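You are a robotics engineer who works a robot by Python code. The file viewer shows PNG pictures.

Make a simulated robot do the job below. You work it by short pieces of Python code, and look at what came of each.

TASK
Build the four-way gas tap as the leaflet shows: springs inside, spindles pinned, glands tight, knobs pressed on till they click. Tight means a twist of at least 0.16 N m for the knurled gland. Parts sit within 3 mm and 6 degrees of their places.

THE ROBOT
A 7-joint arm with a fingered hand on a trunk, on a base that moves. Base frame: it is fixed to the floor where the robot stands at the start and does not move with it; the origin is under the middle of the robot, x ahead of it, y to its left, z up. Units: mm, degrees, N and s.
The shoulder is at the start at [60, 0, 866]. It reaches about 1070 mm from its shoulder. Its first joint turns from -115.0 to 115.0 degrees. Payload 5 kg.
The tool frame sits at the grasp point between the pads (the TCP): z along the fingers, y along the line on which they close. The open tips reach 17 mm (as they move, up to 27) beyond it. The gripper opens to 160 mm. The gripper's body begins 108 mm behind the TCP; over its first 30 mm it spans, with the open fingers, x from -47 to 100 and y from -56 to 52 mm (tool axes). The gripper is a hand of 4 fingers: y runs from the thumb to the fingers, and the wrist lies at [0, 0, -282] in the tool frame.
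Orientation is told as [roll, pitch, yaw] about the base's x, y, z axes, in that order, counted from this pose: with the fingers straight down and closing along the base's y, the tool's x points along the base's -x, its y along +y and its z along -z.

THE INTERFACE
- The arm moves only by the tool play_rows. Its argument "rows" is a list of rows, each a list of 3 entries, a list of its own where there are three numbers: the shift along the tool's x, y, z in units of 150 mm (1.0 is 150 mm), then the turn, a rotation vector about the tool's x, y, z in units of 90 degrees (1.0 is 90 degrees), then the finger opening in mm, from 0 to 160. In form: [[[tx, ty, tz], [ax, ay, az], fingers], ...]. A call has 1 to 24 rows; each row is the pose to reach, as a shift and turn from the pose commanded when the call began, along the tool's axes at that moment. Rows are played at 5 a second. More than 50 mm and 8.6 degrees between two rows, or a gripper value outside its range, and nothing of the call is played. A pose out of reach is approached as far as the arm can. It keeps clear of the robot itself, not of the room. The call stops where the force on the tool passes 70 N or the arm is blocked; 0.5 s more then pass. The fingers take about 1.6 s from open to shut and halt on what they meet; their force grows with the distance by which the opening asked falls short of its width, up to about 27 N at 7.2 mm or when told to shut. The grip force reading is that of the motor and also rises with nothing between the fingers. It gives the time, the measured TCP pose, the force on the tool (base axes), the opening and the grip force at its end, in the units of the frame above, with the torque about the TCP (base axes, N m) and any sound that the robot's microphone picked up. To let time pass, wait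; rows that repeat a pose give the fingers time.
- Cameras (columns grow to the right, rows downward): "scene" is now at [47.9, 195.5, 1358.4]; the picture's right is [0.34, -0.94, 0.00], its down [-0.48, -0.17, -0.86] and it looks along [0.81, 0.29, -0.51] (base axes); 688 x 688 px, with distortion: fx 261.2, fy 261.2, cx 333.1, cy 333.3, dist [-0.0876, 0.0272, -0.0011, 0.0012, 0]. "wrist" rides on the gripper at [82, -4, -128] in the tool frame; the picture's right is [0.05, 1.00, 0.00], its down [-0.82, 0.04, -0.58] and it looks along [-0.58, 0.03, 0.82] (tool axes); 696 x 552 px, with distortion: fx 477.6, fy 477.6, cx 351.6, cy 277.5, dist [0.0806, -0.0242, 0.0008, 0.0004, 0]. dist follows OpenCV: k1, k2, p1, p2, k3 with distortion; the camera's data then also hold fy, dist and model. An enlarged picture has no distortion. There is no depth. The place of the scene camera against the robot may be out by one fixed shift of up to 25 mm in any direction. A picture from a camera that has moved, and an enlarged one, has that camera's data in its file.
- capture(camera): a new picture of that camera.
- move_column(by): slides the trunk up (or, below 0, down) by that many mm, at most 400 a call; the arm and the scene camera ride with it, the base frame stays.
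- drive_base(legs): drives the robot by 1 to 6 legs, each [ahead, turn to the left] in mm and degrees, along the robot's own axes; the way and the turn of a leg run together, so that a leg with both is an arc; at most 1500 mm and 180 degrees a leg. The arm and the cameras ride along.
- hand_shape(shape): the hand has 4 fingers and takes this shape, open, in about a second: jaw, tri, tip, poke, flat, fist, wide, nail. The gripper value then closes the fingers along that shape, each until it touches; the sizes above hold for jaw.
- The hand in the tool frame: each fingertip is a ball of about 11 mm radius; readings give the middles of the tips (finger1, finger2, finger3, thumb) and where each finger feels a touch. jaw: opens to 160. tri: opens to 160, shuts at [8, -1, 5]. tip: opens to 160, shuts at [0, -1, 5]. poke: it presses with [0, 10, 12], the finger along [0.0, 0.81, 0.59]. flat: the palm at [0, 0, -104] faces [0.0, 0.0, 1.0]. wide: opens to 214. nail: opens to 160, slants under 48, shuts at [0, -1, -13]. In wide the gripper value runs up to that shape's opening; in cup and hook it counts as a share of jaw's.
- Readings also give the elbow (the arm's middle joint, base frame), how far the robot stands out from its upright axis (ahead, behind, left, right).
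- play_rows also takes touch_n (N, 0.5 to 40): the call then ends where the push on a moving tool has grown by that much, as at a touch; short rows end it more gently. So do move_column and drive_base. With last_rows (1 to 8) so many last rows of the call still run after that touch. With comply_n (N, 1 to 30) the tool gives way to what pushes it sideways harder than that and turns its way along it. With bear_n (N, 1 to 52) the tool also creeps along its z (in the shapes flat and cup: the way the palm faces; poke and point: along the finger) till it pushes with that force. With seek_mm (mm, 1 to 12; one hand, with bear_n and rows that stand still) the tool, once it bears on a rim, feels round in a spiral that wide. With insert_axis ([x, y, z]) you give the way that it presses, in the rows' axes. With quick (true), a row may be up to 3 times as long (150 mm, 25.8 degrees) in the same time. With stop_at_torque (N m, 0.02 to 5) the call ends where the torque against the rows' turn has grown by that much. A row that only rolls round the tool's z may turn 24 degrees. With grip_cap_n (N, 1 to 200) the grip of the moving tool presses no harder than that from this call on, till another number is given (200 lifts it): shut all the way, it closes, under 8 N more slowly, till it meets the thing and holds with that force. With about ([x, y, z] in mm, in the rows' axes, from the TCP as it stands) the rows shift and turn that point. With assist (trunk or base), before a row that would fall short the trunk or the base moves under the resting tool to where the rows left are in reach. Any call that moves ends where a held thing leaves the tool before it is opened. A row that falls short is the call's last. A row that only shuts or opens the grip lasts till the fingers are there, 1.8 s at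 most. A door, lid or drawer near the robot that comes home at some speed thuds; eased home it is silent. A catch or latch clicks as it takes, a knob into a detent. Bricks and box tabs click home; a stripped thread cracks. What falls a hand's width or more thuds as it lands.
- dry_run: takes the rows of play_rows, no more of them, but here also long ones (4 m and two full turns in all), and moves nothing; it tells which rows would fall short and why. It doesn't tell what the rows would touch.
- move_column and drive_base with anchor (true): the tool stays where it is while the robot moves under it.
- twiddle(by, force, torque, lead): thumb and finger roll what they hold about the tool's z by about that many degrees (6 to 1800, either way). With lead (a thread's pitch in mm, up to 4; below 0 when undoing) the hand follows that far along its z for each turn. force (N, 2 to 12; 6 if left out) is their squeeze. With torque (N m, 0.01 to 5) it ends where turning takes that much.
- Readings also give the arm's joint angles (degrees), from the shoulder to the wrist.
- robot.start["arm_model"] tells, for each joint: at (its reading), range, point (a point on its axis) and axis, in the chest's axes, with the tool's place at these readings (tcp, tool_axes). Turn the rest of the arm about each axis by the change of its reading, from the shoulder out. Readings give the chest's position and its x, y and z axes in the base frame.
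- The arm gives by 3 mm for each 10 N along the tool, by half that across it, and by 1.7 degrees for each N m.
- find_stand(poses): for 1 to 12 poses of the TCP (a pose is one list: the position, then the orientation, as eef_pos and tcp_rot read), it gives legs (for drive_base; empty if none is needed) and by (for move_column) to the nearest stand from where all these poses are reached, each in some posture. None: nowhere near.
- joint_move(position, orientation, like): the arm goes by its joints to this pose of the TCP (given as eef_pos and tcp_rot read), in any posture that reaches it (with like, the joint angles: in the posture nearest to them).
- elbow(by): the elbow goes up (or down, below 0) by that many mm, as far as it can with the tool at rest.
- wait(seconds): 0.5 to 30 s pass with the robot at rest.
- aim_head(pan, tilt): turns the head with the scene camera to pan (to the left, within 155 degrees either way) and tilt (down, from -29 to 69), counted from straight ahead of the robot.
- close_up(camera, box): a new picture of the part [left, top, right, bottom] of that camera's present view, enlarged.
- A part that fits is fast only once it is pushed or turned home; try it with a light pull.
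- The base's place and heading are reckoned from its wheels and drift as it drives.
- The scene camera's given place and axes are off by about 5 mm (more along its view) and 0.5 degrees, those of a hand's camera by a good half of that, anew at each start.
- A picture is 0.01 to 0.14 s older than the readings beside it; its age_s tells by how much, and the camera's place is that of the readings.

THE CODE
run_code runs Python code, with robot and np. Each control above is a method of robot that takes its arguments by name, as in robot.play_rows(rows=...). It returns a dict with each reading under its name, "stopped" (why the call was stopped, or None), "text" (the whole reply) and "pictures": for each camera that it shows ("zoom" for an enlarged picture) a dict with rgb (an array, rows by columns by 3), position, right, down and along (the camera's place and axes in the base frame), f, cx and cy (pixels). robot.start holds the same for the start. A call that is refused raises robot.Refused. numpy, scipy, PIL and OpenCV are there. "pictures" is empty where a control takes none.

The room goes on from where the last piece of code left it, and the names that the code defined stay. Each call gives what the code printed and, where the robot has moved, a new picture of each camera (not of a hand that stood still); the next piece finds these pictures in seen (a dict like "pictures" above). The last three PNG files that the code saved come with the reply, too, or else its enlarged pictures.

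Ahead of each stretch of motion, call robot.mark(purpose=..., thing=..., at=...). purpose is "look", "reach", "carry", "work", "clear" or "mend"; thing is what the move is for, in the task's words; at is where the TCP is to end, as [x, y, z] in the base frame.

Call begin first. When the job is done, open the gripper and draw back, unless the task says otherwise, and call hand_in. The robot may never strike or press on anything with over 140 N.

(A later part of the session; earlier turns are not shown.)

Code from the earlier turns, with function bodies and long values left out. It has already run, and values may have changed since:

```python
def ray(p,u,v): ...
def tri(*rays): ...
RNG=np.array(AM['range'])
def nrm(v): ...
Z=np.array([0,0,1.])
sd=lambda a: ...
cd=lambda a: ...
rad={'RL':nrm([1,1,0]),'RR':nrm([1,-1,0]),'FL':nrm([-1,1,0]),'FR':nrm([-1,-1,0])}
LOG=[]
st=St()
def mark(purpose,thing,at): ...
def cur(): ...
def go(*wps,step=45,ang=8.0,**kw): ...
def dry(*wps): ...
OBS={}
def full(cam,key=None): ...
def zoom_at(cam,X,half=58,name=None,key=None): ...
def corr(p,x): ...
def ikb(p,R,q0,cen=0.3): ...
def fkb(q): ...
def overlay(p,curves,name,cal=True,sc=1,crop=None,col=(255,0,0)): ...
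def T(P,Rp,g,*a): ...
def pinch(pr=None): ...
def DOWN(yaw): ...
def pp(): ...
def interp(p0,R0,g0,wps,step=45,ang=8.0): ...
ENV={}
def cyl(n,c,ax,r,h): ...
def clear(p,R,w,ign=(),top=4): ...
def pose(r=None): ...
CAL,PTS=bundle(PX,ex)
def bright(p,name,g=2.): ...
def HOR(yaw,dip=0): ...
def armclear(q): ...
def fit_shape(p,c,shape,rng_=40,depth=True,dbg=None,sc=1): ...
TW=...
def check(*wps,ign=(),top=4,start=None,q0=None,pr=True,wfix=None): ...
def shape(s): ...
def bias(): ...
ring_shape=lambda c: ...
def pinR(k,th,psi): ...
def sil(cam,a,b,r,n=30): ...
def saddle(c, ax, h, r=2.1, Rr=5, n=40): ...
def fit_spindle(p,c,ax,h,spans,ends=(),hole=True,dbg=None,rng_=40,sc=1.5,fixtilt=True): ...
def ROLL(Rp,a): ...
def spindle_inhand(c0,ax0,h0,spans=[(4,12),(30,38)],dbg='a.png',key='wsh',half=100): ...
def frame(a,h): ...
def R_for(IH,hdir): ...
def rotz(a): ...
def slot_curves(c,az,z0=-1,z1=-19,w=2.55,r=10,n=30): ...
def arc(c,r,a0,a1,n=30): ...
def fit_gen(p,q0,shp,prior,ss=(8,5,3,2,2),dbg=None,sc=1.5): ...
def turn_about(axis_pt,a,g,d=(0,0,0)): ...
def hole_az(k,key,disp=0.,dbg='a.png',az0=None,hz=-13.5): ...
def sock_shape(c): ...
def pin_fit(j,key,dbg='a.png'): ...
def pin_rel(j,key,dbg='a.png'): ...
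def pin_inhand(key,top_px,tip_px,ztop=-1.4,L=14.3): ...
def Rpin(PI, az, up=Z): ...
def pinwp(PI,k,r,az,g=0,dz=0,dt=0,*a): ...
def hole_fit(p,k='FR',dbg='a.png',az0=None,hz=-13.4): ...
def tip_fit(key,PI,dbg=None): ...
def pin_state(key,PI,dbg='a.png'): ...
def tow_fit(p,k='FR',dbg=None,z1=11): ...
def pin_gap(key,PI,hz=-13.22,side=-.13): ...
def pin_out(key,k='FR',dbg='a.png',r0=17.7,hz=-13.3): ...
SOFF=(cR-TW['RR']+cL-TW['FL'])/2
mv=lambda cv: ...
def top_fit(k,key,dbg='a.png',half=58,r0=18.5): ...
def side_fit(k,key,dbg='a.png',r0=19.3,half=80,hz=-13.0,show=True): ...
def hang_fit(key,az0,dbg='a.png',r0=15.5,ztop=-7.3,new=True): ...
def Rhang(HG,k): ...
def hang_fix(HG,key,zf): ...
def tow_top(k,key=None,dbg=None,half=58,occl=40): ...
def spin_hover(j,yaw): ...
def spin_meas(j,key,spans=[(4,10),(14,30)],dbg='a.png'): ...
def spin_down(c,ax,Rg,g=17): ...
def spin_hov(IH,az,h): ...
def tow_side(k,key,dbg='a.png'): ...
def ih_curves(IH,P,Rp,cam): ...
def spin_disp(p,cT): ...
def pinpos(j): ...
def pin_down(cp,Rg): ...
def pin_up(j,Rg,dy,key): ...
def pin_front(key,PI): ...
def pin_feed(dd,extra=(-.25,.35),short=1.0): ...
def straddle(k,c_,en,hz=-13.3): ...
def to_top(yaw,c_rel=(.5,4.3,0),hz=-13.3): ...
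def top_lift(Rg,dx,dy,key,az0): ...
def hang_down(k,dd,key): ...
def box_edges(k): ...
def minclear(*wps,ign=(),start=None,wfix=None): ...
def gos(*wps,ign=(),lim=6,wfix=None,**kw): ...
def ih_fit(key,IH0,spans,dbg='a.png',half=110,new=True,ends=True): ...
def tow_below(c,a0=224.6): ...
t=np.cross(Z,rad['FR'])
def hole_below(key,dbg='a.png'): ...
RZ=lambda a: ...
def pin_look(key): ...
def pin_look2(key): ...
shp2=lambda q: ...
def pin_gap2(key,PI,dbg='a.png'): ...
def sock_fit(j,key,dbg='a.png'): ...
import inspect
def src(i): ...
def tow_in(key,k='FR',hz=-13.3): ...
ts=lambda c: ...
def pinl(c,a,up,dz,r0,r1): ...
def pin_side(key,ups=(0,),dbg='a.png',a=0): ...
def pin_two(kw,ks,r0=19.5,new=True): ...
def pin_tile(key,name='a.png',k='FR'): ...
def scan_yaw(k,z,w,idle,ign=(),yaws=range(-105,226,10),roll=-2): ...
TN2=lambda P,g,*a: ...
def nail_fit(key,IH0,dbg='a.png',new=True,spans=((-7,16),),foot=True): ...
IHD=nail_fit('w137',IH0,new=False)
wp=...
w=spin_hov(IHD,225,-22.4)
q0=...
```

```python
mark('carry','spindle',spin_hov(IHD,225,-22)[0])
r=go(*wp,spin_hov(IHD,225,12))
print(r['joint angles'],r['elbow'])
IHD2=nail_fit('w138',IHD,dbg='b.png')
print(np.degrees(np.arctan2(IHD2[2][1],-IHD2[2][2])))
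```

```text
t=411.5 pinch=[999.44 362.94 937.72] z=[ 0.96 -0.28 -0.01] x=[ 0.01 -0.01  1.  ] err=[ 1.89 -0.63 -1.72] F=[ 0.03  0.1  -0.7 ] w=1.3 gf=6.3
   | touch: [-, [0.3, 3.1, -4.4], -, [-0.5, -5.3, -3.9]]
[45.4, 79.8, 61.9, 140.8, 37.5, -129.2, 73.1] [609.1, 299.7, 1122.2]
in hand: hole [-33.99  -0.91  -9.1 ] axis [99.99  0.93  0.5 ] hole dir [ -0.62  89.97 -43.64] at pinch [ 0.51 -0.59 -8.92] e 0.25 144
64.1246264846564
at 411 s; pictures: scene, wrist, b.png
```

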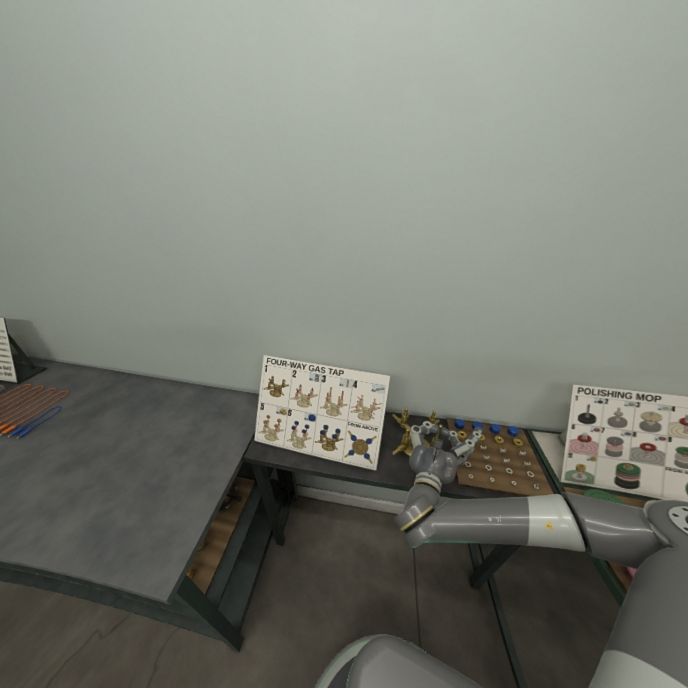

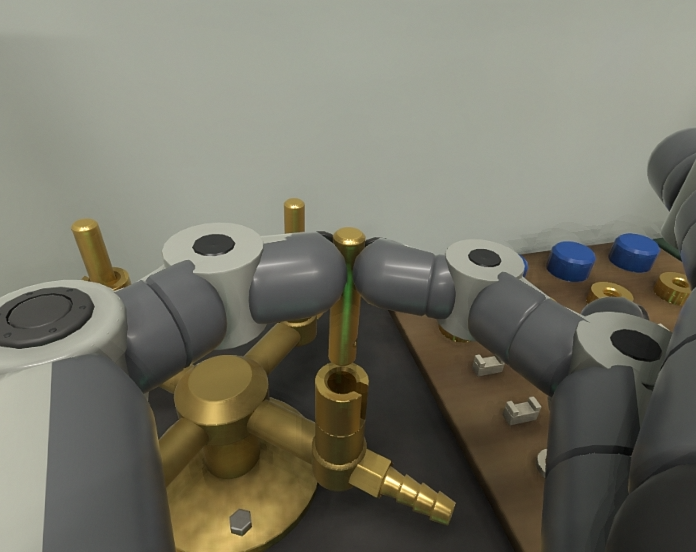

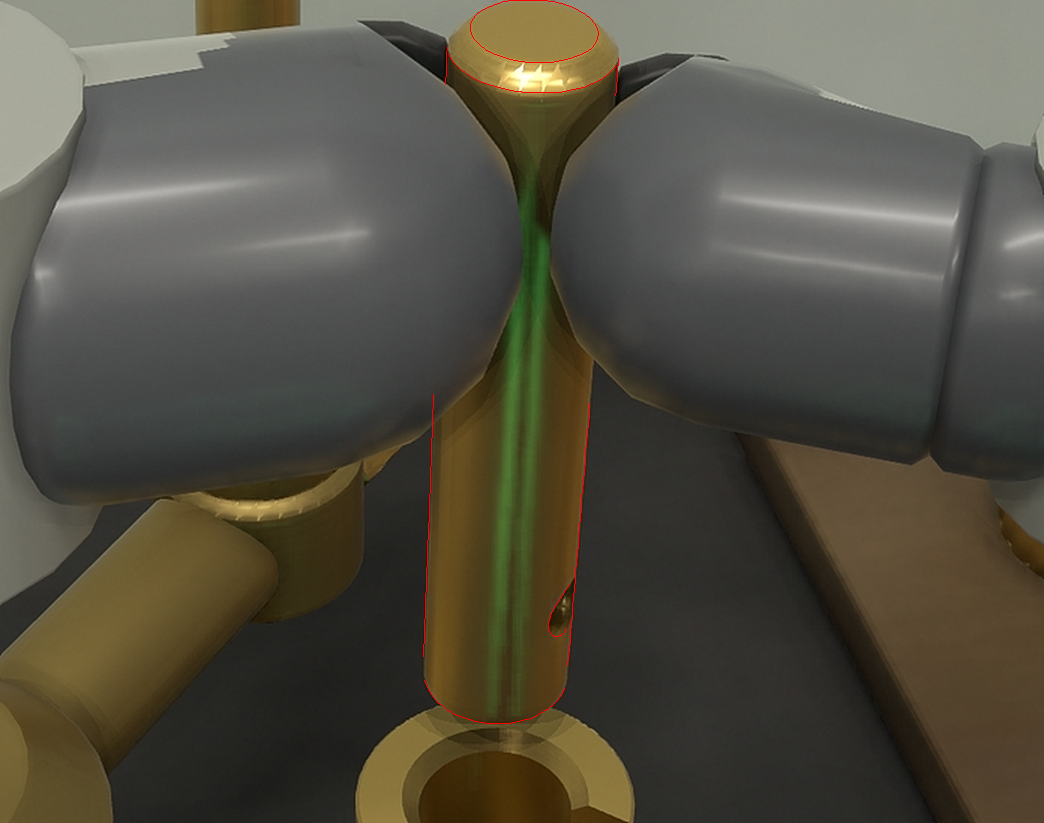

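```python
def tow_any(k,key,dbg='a.png',half=62,occl=45,z1=18,low=True):
    p=zoom_at('wrist',TW[k]-Z*4,half,None,key);cam=corr(p,CAL)
    vd=nrm(TW[k]-cam['position']);az=np.degrees(np.arctan2(-vd[1],-vd[0]));a0=np.degrees(np.arctan2(rad[k][1],rad[k][0]))
    ok=lambda a,m=19: abs((a-a0+180)%360-180)>m
    def runs(a1,a2,m=19):
        A=[a for a in np.arange(az+a1,az+a2+1,3) if ok(a,m)];return [r_ for r_ in np.split(np.array(A),np.where(np.diff(A)>4)[0]+1) if len(r_)>3]
    ts=lambda c:[arc(c-[0,0,.2],10,r_[0],r_[-1],len(r_)) for r_ in runs(-180+occl,180-occl)]+[arc(c,6.7,r_[0],r_[-1],len(r_)) for r_ in runs(-120,120,27)]+([arc(c-Z*20,10,r_[0],r_[-1],len(r_)) for r_ in runs(-65,65)] if low else [])+sil(cam,c-Z*3,c-Z*z1,10)
    c,u,e,s=fit_shape(p,TW[k],ts,60,dbg=dbg,sc=1.5);return c,e
c,e_=tow_any('FR','w139');P,Rp=pinch();foot=P+Rp@(IHD2[0]-IHD2[1]*9.1);dd=c-foot
print('tower',c-TW['FR'],e_,'tower - foot',dd,'axis',Rp@IHD2[1]*100,'hole az',np.degrees(np.arctan2(*(Rp@IHD2[2])[1::-1]))%360)
ps=zoom_at('scene',TW['FL']+Z*20+np.array([-20,-20,0]),40,None,'s139');bright(ps,'b.png',1.5)
```

```text
tower [ 0.83  0.13 -0.22] 0.2823469944774283 tower - foot [ -1.39   0.04 -10.37] axis [ 1.17 -1.84 99.98] hole az 227.94783878774652
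at 411 s; pictures: a.png, b.png
```

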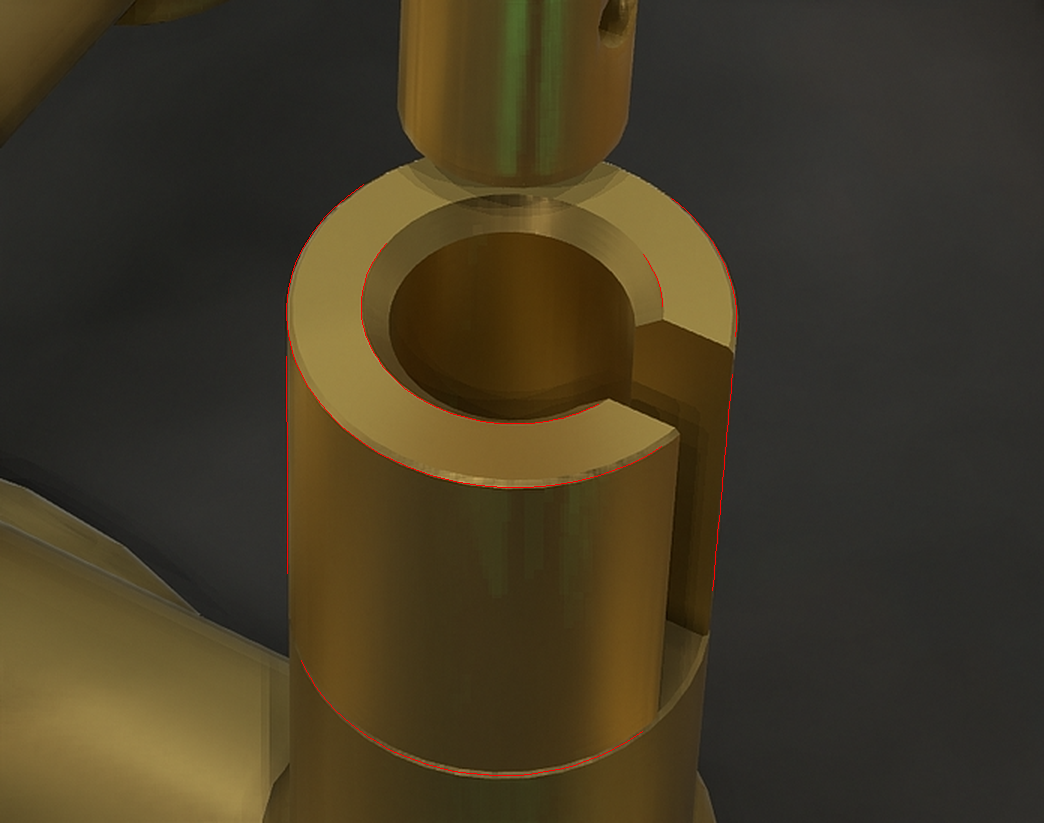

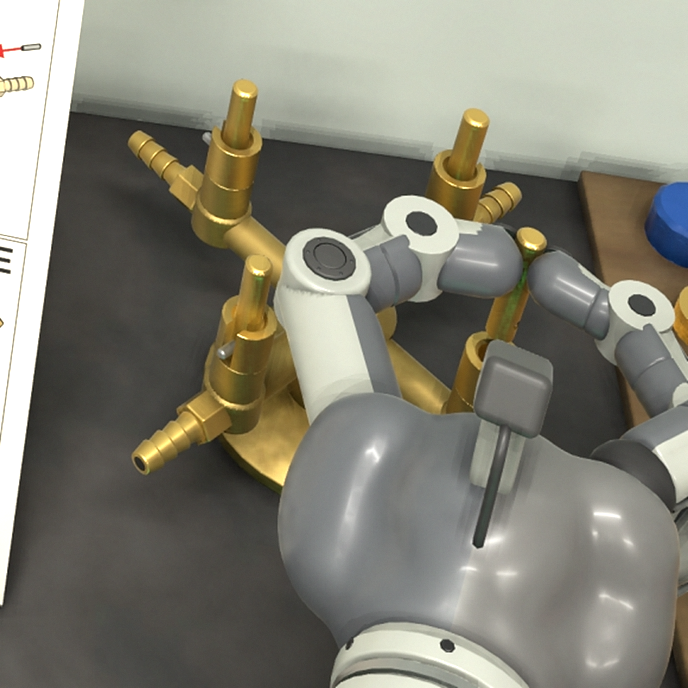

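```python
pw=full('wrist','w140');cw=corr(pw,CAL);cs=corr(OBS['s139'],CAL)
o1,d1=ray(cw,46,312);o2,d2=ray(cs,328,258);X=tri((o1,d1),(o2-SOFF,d2));print(X)
X=X[0] if isinstance(X,tuple) else X
p0,R0=pose();print('in tool',R0.T@(X-p0),'horizontal distance to FL axis',np.linalg.norm((X-TW['FL'])[:2]))
s=cs['f']/np.linalg.norm(X-cs['position']);print('hub radius',43/s)
```

```text
(array([960.91, 438.71, 954.83]), [0.7562593129820262, 0.7562593129820007])
in tool [ 16.14 -61.79 -54.17] horizontal distance to FL axis 31.54637960986048
hub radius 16.594940861784607
at 411 s; pictures: none, as the robot has not moved
```

```python
dR=frame(Z,np.array([cd(226.3),sd(226.3),0]))@frame(Rp@IHD2[1],Rp@IHD2[2]).T
p0,R0=cur();fc=foot-bias();p1=fc+dR@(p0-fc);R1=dR@R0;dxy=np.r_[dd[:2],0]
W=lambda z,s:(p1+dxy+Z*(dd[2]+z),R1,0,s)
r=go(W(3,3),W(-16,3),W(-22.3,1.5),touch_n=2.5)
print('foot cmd',cur()[0][2]-p1[2]-dd[2],r['joint angles'])
c,e_=tow_any('FR','w141',half=70,occl=105);P,Rp=pinch();print('foot - top',P+Rp@(IHD2[0]-IHD2[1]*9.1)-c,'axis',Rp@IHD2[1]*100,'hole az',np.degrees(np.arctan2(*(Rp@IHD2[2])[1::-1]))%360)
ps=zoom_at('scene',TW['FL']+Z*10+np.array([-20,-30,0]),35,None,'s141');bright(ps,'b.png',1.5)
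```

```text
t=414.8 pinch=[994.93 363.45 905.52] z=[ 0.95 -0.31  0.01] x=[-0.01  0.01  1.  ] err=[-0.63 -0.71 -1.44] F=[ 0.37  0.83 -0.3 ] w=1.3 gf=5.5
   | touch: [-, [-0.4, 2.7, -4.0], -, [-0.4, -4.6, -3.7]]
foot cmd -22.299999999999955 [43.4, 85.0, 57.9, 138.1, 36.0, -135.2, 75.6]
foot - top [ -0.37  -0.38 -21.77] axis [ -0.33   0.29 100.  ] hole az 226.29901554679927
at 415 s; pictures: scene, wrist, a.png, b.png
```

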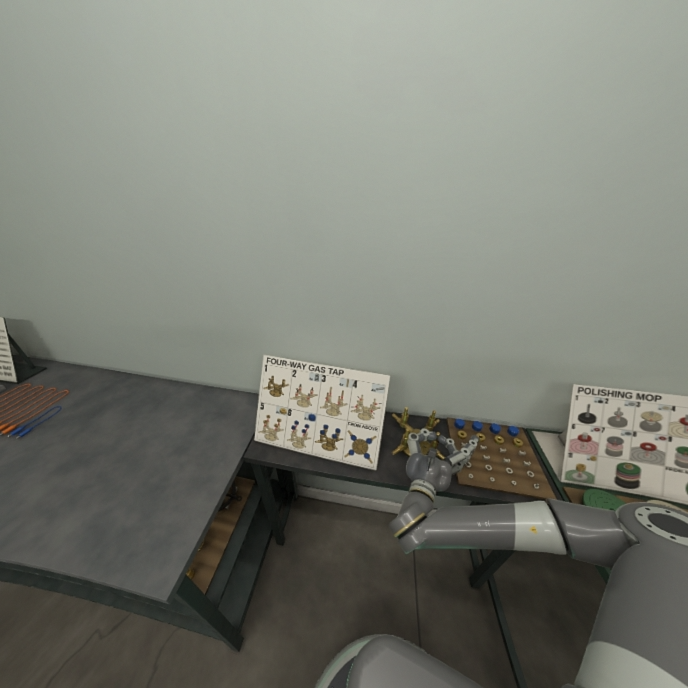

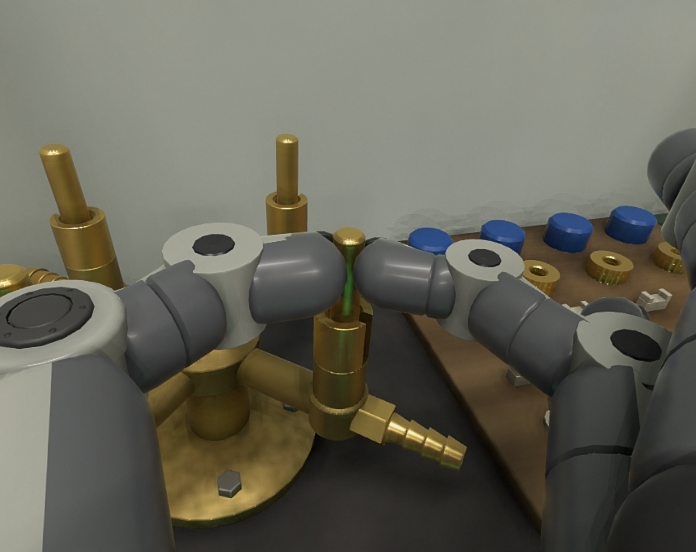

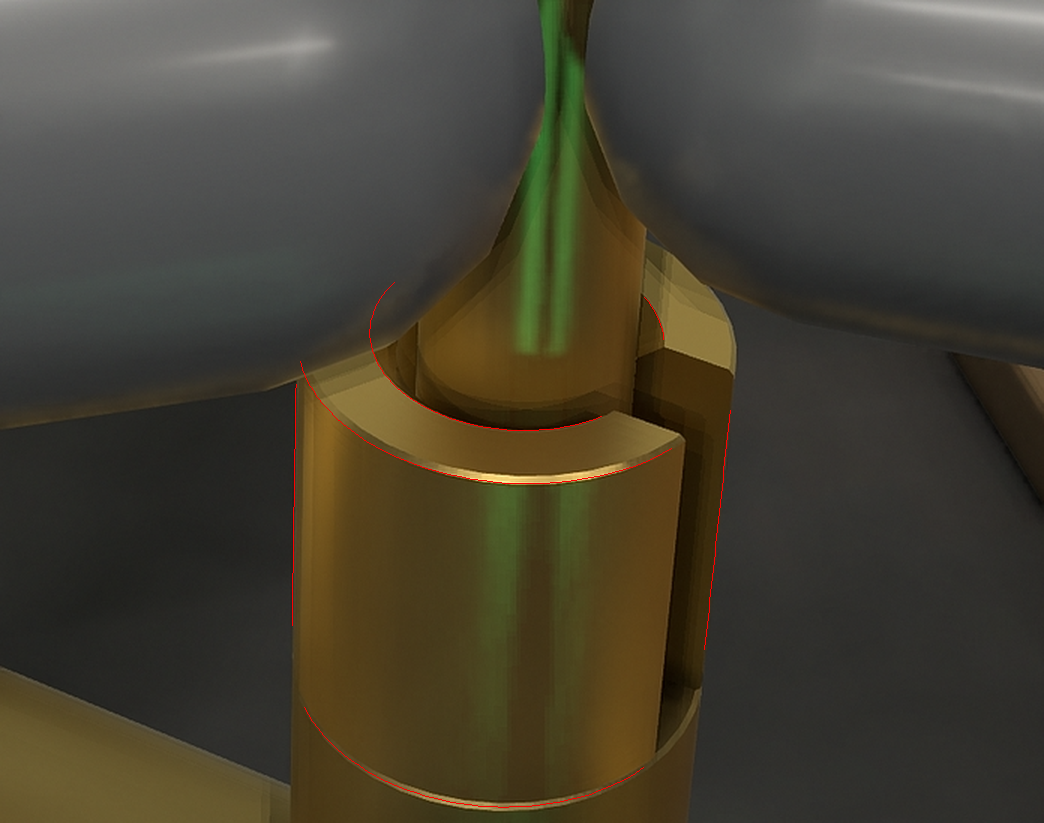

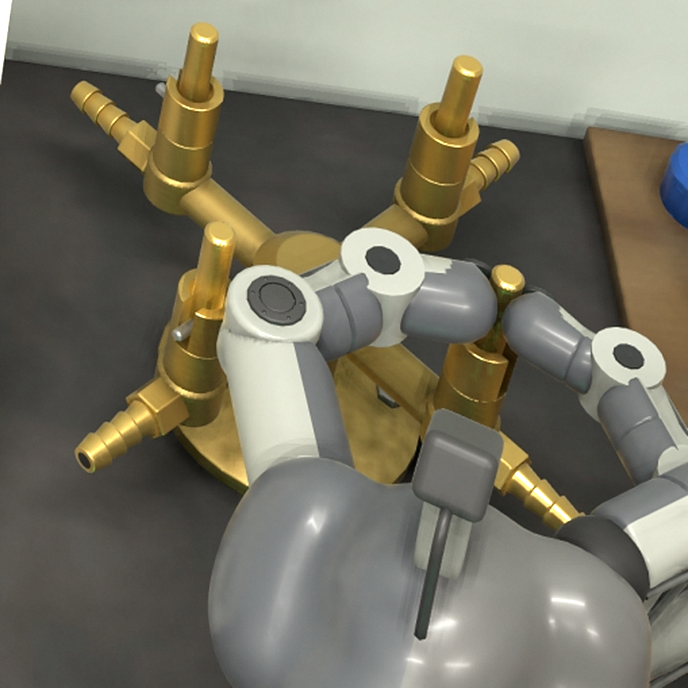

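```python
cyl('SFR',TW['FR'],Z,5,29.5)
P,Rp=pinch(cur());st.idle=125
wps=[T(P,Rp,8),T(P-Rp[:,2]*24,Rp,8,8),T([962,350,908],HOR(28,12),8)]
check(*wps,wfix=8,top=6)
mark('clear','spindle',wps[-1][0])
r=go(*wps)
print(r['joint angles'])
p=zoom_at('wrist',TW['FR']-Z*8,58,None,'w142');cam=corr(p,CAL)
c,e_=tow_fit(p,z1=16)
shp2=lambda q:[saddle(c+t*q[1]+Z*q[0],Z,rad['FR'])]
q2,e2=min((fit_gen(p,[z,s],shp2,[.05,.05],ss=(10,6,3,2)) for s in(-.6,0,.6) for z in(-13.3,)),key=lambda x:x[1])
overlay(p,shp2(q2)+slot_curves(c,224.6),'a.png',sc=1.8);print(c-TW['FR'],e_,q2,e2)
```

```text
clear [(1.3, 'SFR', 'finger', 0), (8.2, 'SFL', 'thumb', 0), (8.9, 'towFL', 'thumb', 0), (11.8, 'towFR', 'thumb', 0), (22.8, 'pinFL', 'thumb', 0), (39.4, 'towbFL', 'thumb', 0)] of 19 | arm (153.8, 'table') q [ 50.  42.  31. 140. -37. -71. 100.] margin 0 ikerr 0.0
t=417.7 pinch=[963.77 348.95 906.31] z=[ 0.87  0.46 -0.2 ] x=[0.18 0.1  0.98] err=[ 1.76 -1.04 -1.72] F=[-0.72 -0.92 -0.4 ] w=8.4 gf=0.1
[57.1, 46.0, 36.8, 137.8, -44.9, -63.5, 97.2]
[ 1.59 -0.98  0.11] 0.26129447238877485 [-13.18   0.68] 0.2751093220107256
at 418 s; pictures: scene, wrist, a.png
```

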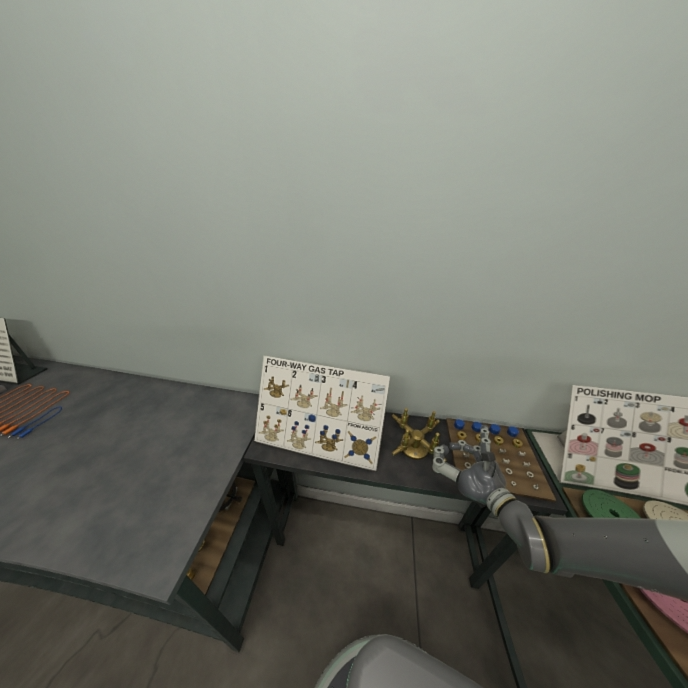

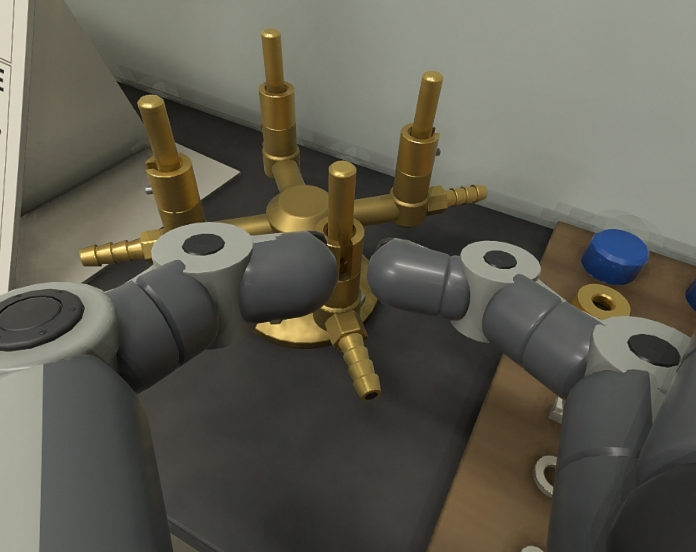

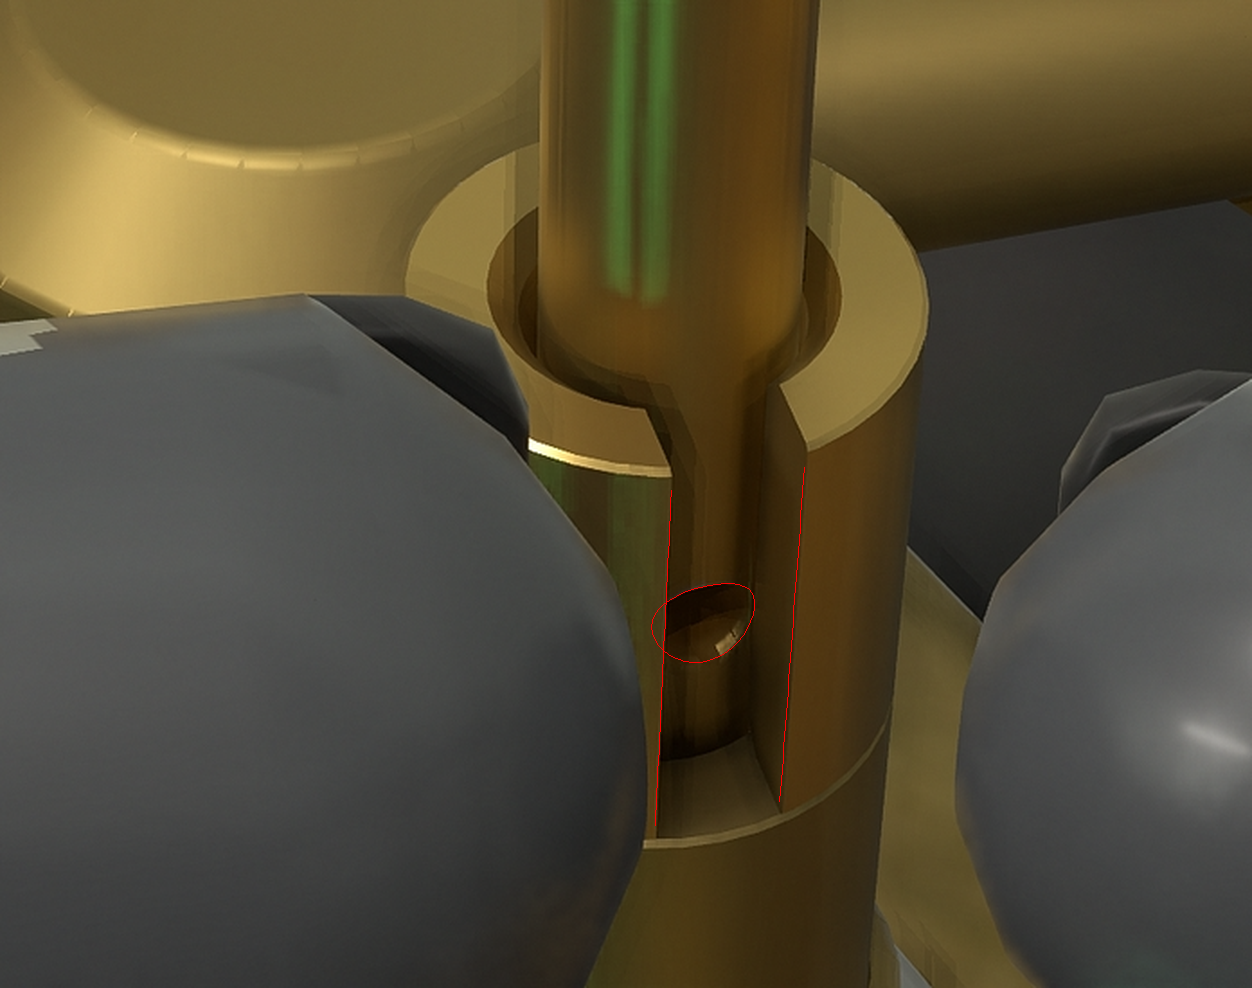

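```python
print(pinpos(3));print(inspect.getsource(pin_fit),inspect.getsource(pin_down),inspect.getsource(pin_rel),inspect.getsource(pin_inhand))
st.shape='tip'
for y in(-60,-70,-80,-90):
    Rg=ROLL(DOWN(y),-1)
    for idle,w in((125,14),(95,1)):
        st.idle=idle;p_,R_,_=T(pinpos(3),Rg,w);print(y,idle,clear(p_,R_,w,('pin3','sock3','board'),3))
st.idle=125;Rg=ROLL(DOWN(-80),-1);p_,R_,_=T(pinpos(3)+Z*35,Rg,160);print(clear(p_,R_,160))
st.shape='nail'
wps=[T([950,290,912],HOR(25,45),30),T([945,200,895],HOR(-5,82),60),T([940,110,865],DOWN(-55),120),T(pinpos(3)+Z*35,Rg,160)]
q=np.array(st.r['joint angles'],float);s0=cur()
for w in wps:
    q=check(w,start=s0,q0=q,top=2);s0=w[:2]
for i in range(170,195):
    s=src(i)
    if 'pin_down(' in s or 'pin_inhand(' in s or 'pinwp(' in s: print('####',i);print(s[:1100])
```

```text
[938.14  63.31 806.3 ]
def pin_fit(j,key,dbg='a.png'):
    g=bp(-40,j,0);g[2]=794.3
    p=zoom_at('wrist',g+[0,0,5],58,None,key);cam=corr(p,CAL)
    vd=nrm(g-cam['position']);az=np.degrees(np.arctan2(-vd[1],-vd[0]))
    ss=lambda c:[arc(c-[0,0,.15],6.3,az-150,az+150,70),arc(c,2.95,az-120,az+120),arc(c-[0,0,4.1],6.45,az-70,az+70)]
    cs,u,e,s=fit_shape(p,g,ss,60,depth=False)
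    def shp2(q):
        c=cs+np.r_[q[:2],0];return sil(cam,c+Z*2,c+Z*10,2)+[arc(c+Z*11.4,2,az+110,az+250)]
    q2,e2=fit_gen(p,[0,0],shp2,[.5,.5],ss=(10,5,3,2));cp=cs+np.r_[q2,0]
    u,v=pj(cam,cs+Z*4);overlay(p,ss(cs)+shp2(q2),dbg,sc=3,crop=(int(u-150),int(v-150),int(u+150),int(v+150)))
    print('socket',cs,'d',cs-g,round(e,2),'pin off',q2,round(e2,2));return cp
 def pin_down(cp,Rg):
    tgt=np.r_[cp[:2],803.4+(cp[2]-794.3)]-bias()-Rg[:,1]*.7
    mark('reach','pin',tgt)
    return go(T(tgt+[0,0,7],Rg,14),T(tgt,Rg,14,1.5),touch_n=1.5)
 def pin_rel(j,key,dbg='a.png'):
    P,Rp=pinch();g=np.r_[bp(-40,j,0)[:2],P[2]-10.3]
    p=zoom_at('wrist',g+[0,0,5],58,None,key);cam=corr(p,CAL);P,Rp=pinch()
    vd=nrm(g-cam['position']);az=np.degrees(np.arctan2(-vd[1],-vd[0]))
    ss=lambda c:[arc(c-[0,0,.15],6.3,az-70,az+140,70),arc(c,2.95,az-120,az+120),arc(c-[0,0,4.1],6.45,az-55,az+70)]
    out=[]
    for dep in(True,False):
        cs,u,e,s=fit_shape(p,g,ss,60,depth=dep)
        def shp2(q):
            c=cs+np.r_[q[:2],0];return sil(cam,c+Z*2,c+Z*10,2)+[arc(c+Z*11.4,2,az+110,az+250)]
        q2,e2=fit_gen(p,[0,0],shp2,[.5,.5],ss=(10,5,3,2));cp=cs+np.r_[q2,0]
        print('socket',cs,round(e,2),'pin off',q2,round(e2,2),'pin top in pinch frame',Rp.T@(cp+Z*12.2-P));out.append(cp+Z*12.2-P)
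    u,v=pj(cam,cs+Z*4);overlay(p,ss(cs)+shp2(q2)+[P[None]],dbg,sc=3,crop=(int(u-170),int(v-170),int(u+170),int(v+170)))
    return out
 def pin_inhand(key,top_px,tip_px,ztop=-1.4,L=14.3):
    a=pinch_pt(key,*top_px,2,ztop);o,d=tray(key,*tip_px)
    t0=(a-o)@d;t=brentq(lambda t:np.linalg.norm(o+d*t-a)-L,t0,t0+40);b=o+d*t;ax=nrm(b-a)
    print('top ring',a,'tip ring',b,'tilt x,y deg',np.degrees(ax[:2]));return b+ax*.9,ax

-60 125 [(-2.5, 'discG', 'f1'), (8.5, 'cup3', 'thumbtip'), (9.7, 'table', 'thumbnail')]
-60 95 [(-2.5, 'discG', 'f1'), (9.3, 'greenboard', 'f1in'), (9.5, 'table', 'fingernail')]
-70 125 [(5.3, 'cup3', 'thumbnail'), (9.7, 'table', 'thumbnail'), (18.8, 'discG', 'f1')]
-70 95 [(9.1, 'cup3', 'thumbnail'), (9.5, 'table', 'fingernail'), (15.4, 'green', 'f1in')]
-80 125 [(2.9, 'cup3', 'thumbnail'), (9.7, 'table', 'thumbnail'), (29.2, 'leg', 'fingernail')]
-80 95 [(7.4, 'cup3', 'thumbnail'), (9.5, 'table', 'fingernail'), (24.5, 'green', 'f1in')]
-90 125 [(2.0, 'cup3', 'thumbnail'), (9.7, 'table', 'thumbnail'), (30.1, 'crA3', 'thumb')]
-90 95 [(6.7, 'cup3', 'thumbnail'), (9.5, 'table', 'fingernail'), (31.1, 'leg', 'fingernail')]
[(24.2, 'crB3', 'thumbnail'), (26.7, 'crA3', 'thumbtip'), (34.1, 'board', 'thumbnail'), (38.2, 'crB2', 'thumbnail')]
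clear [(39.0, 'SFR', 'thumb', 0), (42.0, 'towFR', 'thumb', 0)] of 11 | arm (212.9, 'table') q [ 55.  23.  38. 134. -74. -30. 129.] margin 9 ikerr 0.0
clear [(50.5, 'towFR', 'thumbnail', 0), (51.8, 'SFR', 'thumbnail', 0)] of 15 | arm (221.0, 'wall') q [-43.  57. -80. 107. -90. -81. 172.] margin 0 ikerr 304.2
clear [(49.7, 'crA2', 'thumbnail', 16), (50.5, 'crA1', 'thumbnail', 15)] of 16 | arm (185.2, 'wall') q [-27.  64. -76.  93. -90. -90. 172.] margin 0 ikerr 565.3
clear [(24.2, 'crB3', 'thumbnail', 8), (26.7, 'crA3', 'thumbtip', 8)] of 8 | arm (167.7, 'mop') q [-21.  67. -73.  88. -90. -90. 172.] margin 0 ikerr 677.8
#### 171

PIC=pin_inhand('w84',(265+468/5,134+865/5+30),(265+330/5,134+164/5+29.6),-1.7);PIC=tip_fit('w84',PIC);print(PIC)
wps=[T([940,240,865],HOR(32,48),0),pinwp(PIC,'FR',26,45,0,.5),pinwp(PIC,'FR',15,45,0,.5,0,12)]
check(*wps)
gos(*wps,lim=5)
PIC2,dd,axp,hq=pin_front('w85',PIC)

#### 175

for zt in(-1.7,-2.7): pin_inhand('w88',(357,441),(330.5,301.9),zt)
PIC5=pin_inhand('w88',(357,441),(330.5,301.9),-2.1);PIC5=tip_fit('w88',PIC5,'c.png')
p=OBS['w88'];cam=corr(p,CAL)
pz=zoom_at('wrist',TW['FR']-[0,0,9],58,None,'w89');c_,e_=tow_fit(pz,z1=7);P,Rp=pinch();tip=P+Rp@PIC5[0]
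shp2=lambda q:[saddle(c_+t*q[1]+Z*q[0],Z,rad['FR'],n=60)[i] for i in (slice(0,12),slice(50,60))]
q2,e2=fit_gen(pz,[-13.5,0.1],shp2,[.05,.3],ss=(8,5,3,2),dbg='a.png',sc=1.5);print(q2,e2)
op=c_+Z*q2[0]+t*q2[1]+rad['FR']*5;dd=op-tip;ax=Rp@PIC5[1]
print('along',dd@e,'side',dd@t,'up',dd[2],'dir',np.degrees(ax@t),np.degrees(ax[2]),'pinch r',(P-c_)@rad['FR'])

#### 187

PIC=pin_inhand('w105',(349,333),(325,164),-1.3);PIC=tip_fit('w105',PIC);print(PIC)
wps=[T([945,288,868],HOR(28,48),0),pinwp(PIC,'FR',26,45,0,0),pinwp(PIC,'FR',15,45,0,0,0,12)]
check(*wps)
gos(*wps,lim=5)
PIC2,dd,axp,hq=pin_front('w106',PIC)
at 418 s; pictures: none, as the robot has not moved
```

```python
def simq(wps,q0=None,start=None,cen=0):
    q=np.array(q0 if q0 is not None else st.r['joint angles'],float);p0,R0=start or cur();Q=[q];em=0
    for p,R,g in interp(p0,R0,st.g,[w[:3] for w in wps],25,4):
        q,e=ikb(p,R,q,cen=cen);Q.append(q);em=max(em,e)
    Q=np.array(Q);return Q,em,np.min(np.minimum(Q-RNG[:,0],RNG[:,1]-Q)),np.abs(np.diff(Q,axis=0)).max(),np.abs(np.diff(Q,axis=0)).sum()
Rg=ROLL(DOWN(-75),-1);res=[]
for h1 in(0,10,20,30):
  for d1 in(35,50):
    for v1 in(330,290,250):
      for h2 in(-25,0):
        wps=[T([950,v1,915],HOR(h1,d1),30),T([945,v1-100,895],HOR(h2,78),60),T(pinpos(3)+Z*35,Rg,160)]
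        Q,em,mg,dq,tot=simq(wps);res.append((round(em,1),round(tot),h1,d1,v1,h2,round(mg),round(dq),Q[-1].round()))
for r_ in sorted(res,key=lambda a:a[:2])[:8]: print(r_)
```

```text
(np.float64(0.0), 357, 10, 35, 290, -25, 4, 6, array([ 37.,  43.,  21.,  87., -37.,  65., 128.]))
(np.float64(0.0), 362, 10, 50, 330, -25, 5, 7, array([ 40.,  44.,  26.,  87., -41.,  66., 131.]))
(np.float64(0.0), 369, 0, 50, 250, -25, 6, 6, array([ 40.,  44.,  25.,  87., -41.,  66., 131.]))
(np.float64(0.0), 375, 20, 35, 330, -25, 6, 6, array([ 45.,  46.,  33.,  87., -48.,  68., 134.]))
(np.float64(0.0), 388, 0, 50, 290, -25, 5, 6, array([ 28.,  41.,   8.,  87., -25.,  63., 122.]))
(np.float64(0.0), 392, 0, 35, 250, -25, 3, 6, array([ 27.,  41.,   7.,  87., -24.,  63., 121.]))
(np.float64(0.0), 407, 10, 35, 250, -25, 6, 8, array([ 47.,  47.,  37.,  87., -52.,  69., 136.]))
(np.float64(0.0), 419, 10, 35, 330, -25, 2, 6, array([ 23.,  41.,   1.,  87., -19.,  63., 118.]))
at 418 s; pictures: none, as the robot has not moved
```

```python
wps=[T([950,300,915],HOR(8,42),30),T([945,200,895],HOR(-25,78),60),T(pinpos(3)+Z*35,Rg,160)]
Q,em,mg,dq,tot=simq(wps);print(Q[::3].round(),em,mg)
print(minclear(*wps))
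rr=dry(*wps)
if 'every row is in reach' in rr['text'] and em<.1:
    mark('reach','pin',pinpos(3))
    r=gos(*wps,lim=10);print(r['joint angles'])
    shape('tip')
    cp=pin_fit(3,'w143')
```

```text
[[ 57.  46.  37. 138. -45. -64.  97.]
 [ 56.  35.  39. 142. -37. -53.  99.]
 [ 53.  24.  40. 142. -32. -40. 102.]
 [ 49.  17.  40. 140. -30. -23. 103.]
 [ 49.  16.  42. 135. -32.  -7. 106.]
 [ 47.  17.  41. 129. -33.   9. 106.]
 [ 43.  20.  38. 122. -35.  24. 106.]
 [ 39.  24.  34. 113. -38.  40. 106.]
 [ 37.  28.  31. 108. -38.  47. 110.]
 [ 36.  32.  27. 103. -38.  51. 115.]
 [ 36.  35.  24.  97. -37.  56. 120.]
 [ 36.  40.  21.  91. -36.  61. 125.]] 0.012679834766708174 4.634359680596106
(28.3, 'crB3', 'thumbnail')
every row is in reach
fingertips at the last pose, as now bent (base frame): [[787.0, 258.0, 861.0], [860.0, 341.0, 857.0], [753.0, 307.0, 864.0], [887.0, 358.0, 858.0]]
t=421.9 pinch=[936.98  61.73 838.26] z=[-0.02 -0.   -1.  ] x=[ 0.25 -0.97 -0.  ] err=[-1.16 -1.58 -3.04] F=[ 0.55 -0.91 -0.5 ] w=159.0 gf=0.1
[35.3, 42.5, 18.2, 86.3, -34.1, 64.7, 127.1]
socket [936.61  64.34 795.37] d [-1.54  1.02  1.07] 0.26 pin off [ 0.13 -0.32] 0.25
at 423 s; pictures: scene, wrist, a.png
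```

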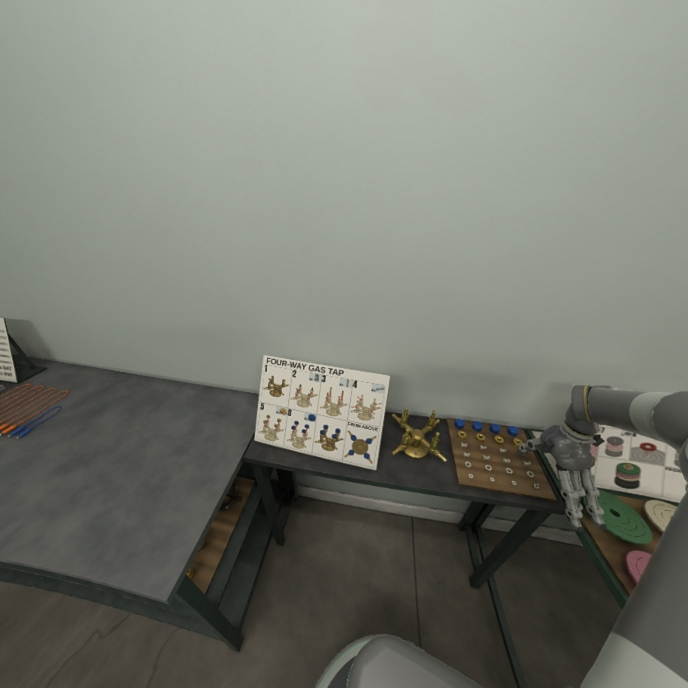

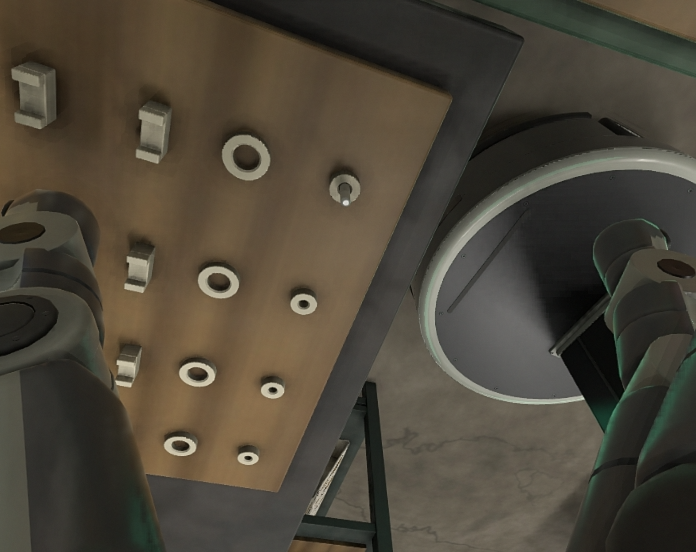

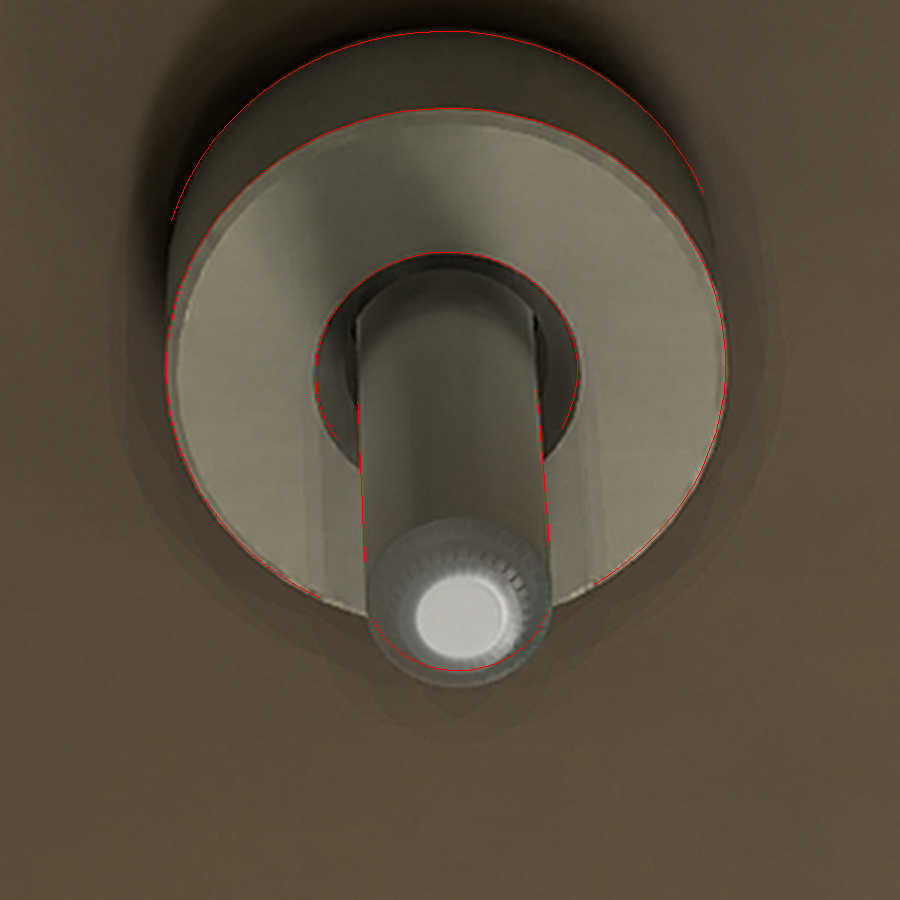

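```python
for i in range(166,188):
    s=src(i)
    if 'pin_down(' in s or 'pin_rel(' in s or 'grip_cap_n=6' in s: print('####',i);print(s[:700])
tgt=np.r_[cp[:2],806.3+18]-bias()-Rg[:,1]*.7
r=go(T(tgt,Rg,14,2.0))
cp=pin_fit(3,'w144')
```

```text
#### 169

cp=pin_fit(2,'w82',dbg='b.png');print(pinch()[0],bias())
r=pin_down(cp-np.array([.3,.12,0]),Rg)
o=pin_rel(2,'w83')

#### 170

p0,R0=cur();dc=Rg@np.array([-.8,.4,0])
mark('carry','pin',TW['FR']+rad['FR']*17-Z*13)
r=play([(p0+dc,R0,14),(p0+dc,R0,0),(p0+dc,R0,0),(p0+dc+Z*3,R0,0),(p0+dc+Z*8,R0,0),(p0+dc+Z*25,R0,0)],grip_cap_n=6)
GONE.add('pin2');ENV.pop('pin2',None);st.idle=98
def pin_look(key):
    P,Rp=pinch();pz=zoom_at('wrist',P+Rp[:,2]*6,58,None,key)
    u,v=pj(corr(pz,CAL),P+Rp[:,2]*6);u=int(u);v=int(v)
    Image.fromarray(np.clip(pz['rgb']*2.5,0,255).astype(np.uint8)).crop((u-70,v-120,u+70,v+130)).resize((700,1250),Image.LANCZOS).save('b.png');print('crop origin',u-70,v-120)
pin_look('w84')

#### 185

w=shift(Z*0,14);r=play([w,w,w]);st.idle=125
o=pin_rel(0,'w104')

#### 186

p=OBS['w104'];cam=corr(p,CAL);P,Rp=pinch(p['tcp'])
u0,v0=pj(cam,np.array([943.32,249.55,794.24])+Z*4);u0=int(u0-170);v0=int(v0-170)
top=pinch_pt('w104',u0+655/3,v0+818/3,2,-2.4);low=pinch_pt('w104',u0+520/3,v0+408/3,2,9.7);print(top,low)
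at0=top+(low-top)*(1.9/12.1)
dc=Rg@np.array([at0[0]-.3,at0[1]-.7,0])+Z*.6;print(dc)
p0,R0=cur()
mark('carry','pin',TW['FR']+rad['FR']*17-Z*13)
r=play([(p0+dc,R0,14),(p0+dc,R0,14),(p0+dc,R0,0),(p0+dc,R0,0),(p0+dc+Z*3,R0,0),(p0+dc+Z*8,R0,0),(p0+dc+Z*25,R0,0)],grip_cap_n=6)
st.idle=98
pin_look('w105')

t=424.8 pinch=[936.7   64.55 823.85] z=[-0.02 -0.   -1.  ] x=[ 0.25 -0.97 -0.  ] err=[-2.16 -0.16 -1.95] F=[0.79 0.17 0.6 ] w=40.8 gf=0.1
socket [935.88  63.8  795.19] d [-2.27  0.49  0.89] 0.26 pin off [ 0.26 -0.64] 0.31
at 425 s; pictures: scene, wrist, a.png
```

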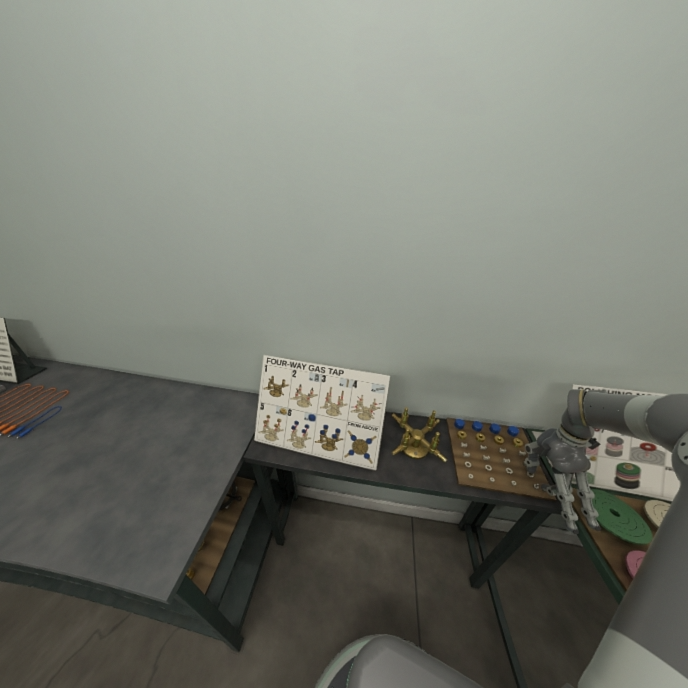

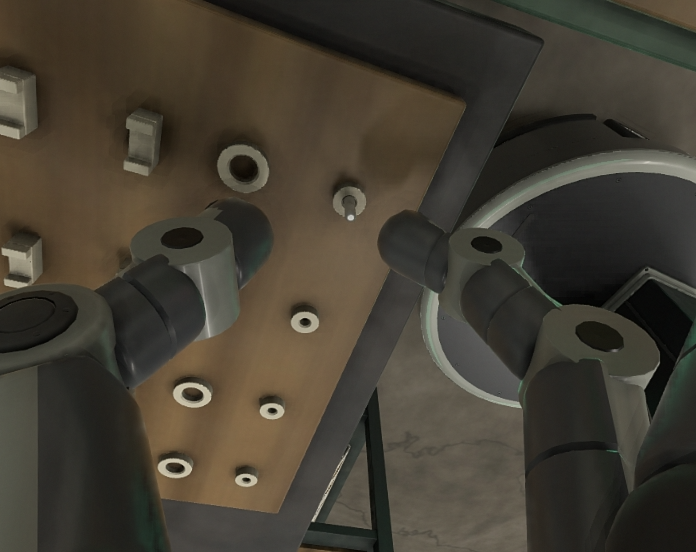

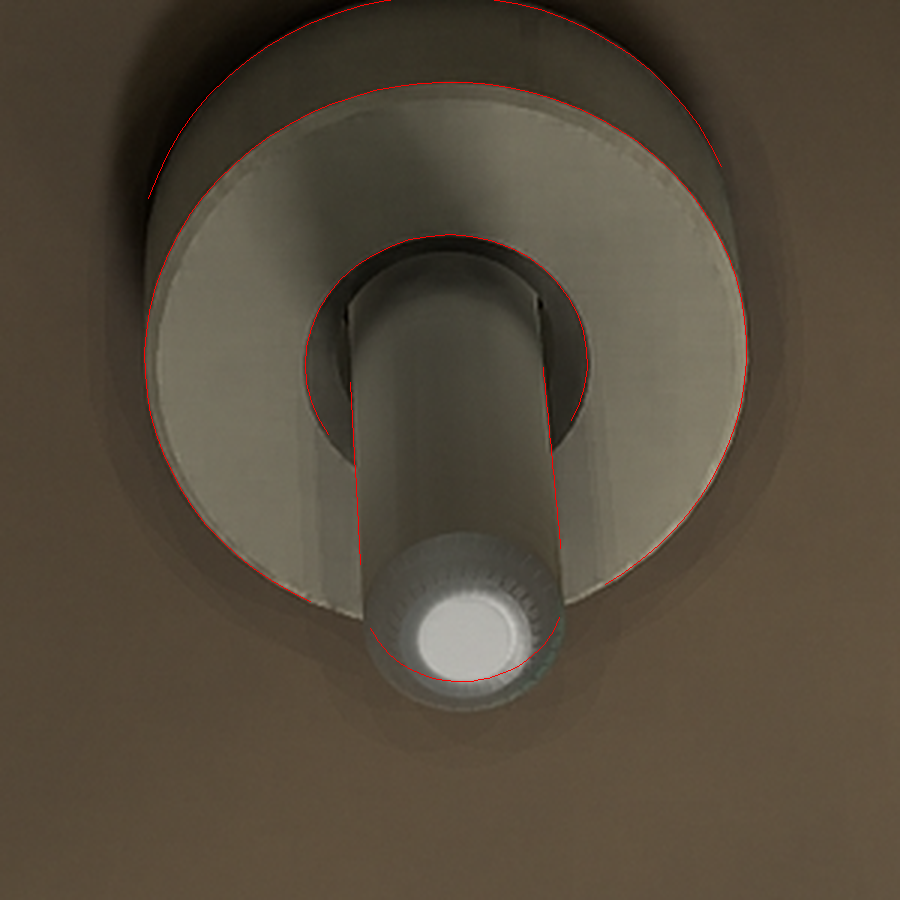

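```python
cp=np.array([935.96,63.85,795.19])
tgt=np.r_[cp[:2],803.4+(cp[2]-794.3)]-bias()-Rg[:,1]*.7-Rg[:,0]*.3
r=go(T(tgt+[0,0,8],Rg,14,2.0),T(tgt,Rg,14,1.5),touch_n=1.5)
print(st.r['fingertips'])
o=pin_rel(3,'w145')
```

```text
t=428.5 pinch=[938.58  64.56 804.42] z=[-0.01 -0.   -1.  ] x=[ 0.25 -0.97 -0.  ] err=[-0.16  0.08 -1.91] F=[0.76 0.07 2.  ] w=14.1 gf=0.1
   | touch: [-, -, -, [-1.3, -22.2, 19.0]]
   | stopped in row 12: the force on the tool changed by as much as was asked; the commanded pose now lies on the row's line, as far along as the tool got
[[29.9, 125.5, -15.0], [-0.4, 17.2, 5.9], [-30.0, 121.6, -12.9], [-0.3, -18.7, 3.8]]
socket [937.3   63.74 795.39] 0.26 pin off [0.01 0.02] 0.24 pin top in pinch frame [ 0.46  1.48 -3.16]
socket [937.2   64.01 794.83] 0.26 pin off [-0.02  0.08] 0.28 pin top in pinch frame [ 0.1   1.51 -2.59]
at 429 s; pictures: scene, wrist, a.png
```

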